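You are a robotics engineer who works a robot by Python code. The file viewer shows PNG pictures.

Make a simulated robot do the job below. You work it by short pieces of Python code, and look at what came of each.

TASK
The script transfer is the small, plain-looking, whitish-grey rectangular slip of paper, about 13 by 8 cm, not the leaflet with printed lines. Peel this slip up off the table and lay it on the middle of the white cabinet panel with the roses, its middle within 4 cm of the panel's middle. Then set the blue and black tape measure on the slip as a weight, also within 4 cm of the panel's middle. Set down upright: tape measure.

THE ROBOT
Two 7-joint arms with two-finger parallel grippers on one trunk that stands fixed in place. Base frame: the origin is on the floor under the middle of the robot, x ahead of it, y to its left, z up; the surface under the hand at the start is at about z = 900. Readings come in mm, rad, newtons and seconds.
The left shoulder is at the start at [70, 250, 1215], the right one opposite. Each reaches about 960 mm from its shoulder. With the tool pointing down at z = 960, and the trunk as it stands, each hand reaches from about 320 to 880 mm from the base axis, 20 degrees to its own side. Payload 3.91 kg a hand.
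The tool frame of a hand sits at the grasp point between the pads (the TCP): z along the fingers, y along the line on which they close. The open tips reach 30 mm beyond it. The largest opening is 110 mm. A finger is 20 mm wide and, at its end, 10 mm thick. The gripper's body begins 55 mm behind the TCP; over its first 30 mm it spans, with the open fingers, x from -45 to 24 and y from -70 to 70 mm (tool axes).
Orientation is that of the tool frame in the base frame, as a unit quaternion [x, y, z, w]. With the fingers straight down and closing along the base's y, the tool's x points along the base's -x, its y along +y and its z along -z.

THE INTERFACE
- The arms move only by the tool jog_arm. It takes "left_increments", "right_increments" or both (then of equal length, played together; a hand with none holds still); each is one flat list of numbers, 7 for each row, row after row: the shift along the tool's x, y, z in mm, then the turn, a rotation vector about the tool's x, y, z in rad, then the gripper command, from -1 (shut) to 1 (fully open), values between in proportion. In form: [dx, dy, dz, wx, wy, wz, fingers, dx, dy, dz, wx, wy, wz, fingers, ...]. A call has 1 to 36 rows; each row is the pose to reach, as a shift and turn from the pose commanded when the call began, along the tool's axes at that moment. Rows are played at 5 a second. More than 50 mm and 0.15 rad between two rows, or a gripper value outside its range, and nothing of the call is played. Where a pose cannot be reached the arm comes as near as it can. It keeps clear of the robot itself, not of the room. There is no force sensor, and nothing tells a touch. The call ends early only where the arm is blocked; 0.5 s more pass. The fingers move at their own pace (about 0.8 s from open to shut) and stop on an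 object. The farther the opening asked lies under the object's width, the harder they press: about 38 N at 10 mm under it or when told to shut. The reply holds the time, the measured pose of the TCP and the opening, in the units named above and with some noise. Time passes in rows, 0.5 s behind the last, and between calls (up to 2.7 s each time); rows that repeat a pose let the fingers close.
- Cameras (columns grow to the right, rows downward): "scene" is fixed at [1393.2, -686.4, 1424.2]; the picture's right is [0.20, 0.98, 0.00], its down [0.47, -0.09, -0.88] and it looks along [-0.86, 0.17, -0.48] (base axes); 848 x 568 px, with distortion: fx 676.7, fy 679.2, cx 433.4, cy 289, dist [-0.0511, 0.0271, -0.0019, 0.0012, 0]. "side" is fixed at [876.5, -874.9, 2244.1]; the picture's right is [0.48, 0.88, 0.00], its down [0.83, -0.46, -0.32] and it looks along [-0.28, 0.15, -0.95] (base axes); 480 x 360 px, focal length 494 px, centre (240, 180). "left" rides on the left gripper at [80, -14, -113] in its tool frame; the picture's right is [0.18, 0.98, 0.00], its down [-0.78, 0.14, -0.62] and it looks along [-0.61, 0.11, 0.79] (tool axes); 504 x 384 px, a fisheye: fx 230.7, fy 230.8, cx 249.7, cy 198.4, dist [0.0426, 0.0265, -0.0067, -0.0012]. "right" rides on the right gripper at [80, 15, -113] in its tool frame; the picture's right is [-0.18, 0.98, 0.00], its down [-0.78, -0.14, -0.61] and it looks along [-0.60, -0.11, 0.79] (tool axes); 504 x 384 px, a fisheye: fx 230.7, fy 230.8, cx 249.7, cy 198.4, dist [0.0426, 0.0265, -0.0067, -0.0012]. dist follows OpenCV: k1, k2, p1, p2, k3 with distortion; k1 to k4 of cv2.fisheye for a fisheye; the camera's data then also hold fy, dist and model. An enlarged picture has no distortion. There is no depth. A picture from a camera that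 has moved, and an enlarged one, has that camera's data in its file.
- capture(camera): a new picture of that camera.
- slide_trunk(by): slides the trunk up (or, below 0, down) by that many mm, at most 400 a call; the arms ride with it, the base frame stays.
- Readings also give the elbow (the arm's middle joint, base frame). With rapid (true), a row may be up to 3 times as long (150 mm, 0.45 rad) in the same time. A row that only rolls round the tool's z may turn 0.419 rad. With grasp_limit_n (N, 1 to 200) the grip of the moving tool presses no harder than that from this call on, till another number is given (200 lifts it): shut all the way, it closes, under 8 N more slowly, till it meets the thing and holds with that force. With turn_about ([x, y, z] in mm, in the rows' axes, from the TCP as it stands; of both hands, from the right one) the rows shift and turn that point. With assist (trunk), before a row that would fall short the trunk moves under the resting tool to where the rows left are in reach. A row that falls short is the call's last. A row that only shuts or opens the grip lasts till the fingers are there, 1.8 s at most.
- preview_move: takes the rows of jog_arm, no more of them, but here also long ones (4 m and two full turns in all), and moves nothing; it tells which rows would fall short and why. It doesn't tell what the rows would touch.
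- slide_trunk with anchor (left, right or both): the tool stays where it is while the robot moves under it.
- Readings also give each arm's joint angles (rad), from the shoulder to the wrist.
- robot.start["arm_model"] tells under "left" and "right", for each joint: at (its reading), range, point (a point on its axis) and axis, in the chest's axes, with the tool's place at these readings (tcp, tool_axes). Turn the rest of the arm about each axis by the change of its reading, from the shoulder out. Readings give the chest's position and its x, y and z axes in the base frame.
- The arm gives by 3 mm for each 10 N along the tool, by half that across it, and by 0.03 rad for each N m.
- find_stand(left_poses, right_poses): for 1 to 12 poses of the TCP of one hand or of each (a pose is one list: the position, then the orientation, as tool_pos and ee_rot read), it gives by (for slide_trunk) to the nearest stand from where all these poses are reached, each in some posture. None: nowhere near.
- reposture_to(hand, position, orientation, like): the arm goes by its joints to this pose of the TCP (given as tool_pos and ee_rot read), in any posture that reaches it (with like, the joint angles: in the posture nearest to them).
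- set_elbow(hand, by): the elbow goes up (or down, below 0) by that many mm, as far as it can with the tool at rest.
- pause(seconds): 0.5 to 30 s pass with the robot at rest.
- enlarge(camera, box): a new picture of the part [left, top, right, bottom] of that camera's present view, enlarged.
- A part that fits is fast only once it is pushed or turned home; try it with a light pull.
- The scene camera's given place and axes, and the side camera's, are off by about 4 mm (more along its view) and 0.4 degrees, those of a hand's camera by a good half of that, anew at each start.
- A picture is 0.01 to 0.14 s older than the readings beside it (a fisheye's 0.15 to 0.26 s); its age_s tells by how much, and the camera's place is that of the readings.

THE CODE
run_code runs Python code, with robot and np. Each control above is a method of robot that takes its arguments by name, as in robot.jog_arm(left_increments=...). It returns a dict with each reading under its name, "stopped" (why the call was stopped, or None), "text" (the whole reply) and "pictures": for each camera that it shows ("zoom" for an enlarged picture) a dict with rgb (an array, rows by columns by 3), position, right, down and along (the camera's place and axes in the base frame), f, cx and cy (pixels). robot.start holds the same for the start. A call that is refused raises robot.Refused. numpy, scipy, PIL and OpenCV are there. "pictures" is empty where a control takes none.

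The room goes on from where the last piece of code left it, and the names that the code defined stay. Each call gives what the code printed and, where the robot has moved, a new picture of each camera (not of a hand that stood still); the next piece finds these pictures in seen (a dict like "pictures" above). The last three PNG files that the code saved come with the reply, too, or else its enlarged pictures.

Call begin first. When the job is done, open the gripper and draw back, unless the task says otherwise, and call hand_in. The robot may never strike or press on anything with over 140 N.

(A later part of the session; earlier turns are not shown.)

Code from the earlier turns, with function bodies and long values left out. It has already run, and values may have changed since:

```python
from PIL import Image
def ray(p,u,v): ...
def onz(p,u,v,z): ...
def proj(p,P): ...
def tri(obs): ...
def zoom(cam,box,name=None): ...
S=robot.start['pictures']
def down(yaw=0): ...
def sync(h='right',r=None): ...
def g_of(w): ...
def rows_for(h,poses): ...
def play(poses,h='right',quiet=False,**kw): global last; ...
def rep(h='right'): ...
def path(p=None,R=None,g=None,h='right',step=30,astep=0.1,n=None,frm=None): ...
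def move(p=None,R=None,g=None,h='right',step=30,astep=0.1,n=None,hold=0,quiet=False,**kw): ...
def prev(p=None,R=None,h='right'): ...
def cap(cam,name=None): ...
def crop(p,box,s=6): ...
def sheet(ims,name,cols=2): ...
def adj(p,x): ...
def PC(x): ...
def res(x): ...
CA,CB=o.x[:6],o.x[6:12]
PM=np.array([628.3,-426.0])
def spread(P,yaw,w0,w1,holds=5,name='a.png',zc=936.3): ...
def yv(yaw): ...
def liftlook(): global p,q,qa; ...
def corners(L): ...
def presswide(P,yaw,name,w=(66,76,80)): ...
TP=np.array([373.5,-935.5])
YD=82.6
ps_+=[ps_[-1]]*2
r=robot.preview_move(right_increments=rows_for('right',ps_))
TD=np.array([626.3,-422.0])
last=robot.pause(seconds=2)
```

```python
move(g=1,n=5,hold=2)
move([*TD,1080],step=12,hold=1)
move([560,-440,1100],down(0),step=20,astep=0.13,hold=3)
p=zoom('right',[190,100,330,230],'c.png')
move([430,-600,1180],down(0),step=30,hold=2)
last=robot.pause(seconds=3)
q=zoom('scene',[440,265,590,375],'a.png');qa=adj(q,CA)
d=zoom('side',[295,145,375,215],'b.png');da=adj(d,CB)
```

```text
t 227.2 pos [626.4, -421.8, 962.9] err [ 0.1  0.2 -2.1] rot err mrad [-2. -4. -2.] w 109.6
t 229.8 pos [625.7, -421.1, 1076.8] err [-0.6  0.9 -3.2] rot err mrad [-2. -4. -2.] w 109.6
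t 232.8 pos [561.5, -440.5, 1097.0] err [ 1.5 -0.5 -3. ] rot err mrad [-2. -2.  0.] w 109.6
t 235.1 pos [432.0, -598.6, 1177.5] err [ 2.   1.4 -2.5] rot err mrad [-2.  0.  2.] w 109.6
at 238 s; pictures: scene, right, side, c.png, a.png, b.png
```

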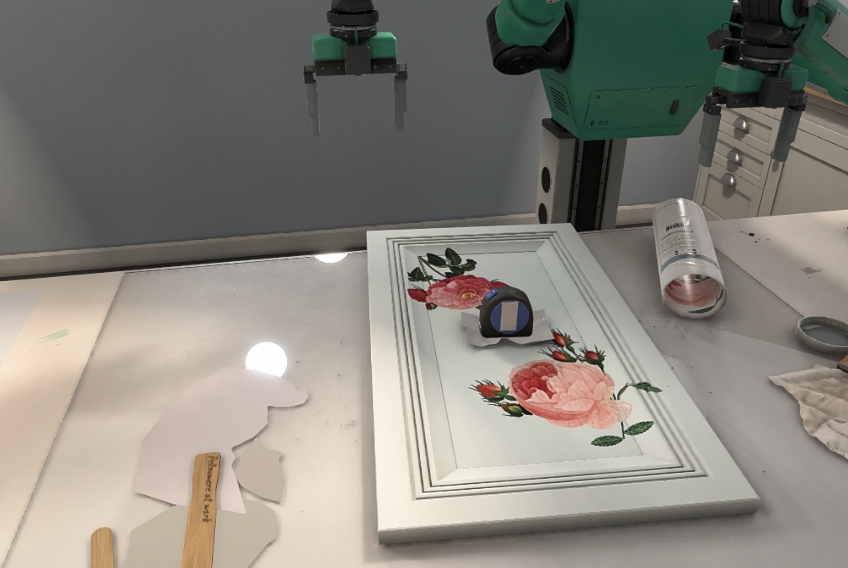

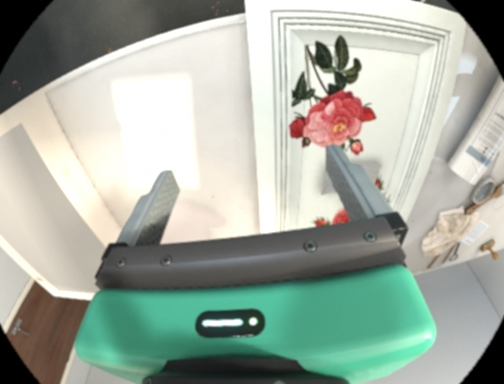

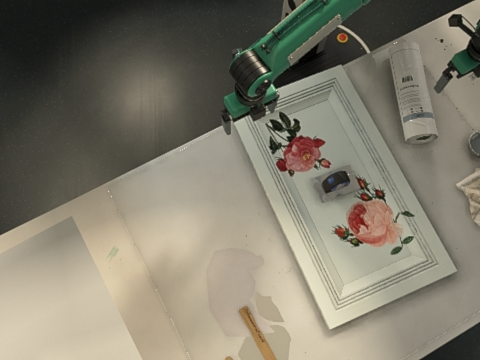

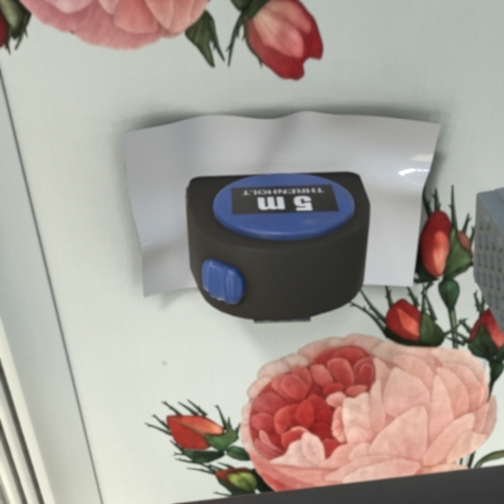

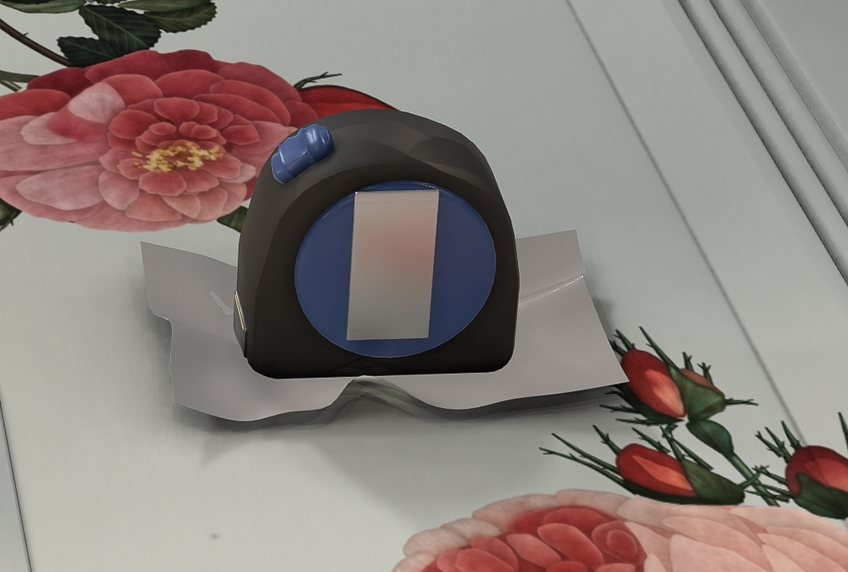

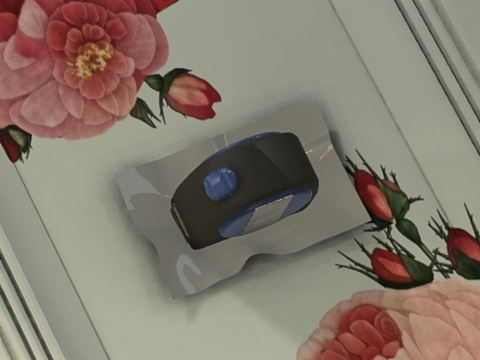

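```python
cs=[]
for a,b,c in [((123,131),(141,242),(114,175)),((440,124),(576,230),(320,99)),((414,286),(629,382),(372,219)),((144,297),(175,404),(171,299))]:
    t=tri([(p,*a),(qa,*b),(da,*c)]);cs.append(t[0]);print(t)
c=np.mean(cs,0);print('slip middle',c,'off',np.linalg.norm(c[:2]-PM))
b=[onz(qa,258,378,908),onz(qa,508,372,908),onz(p,190,177,908),onz(p,362,173,908)]
tc=np.mean(b,0);print('tape middle',tc,'off',np.linalg.norm(tc[:2]-PM))
now=cap('scene');nd=cap('side')
df=lambda a,b:Image.fromarray(np.clip(np.abs(a.astype(int)-b.astype(int))*3,0,255).astype('uint8'))
df(now['rgb'],S['scene']['rgb']).save('a.png');df(nd['rgb'],S['side']['rgb']).save('b.png')
```

```text
(array([ 579.6, -478.5,  916.7]), [0.7, 0.7, 0.8])
(array([ 597.6, -356.9,  917.7]), [0.1, 1.4, 1.5])
(array([ 670.3, -368.3,  915.4]), [0.8, 1.3, 0.7])
(array([ 655.7, -488.1,  914.4]), [0.3, 0.2, 0.2])
slip middle [ 625.8 -423.   916. ] off 3.945373108563847
tape middle [ 627.8 -424.9  908. ] off 1.1833041842511405
at 238 s; pictures: a.png, b.png
```

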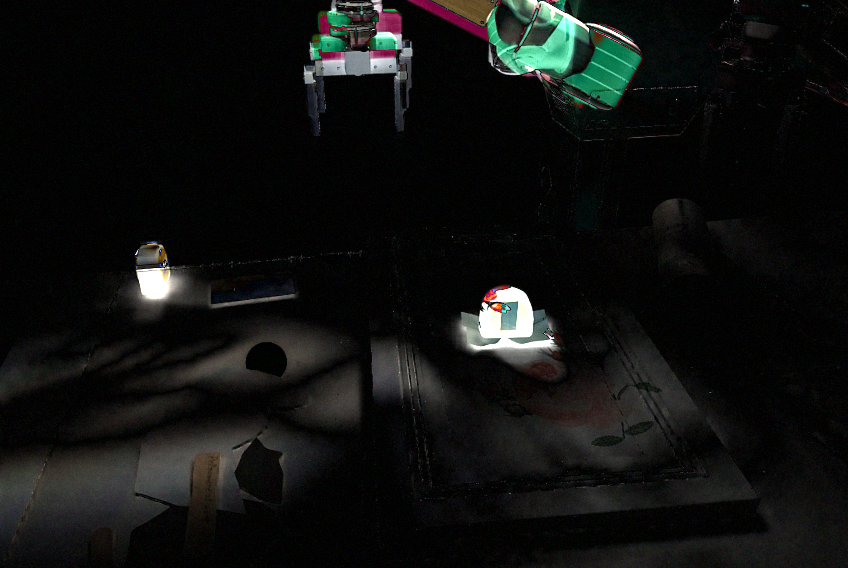

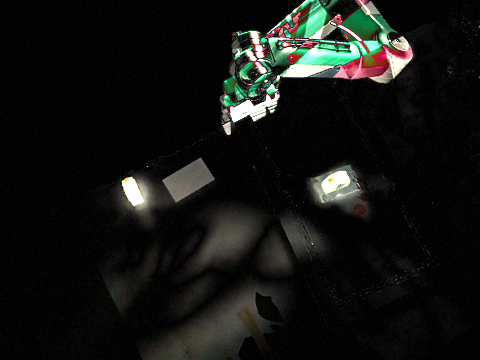

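Request:
hand_in()

```text
Handed in.
```

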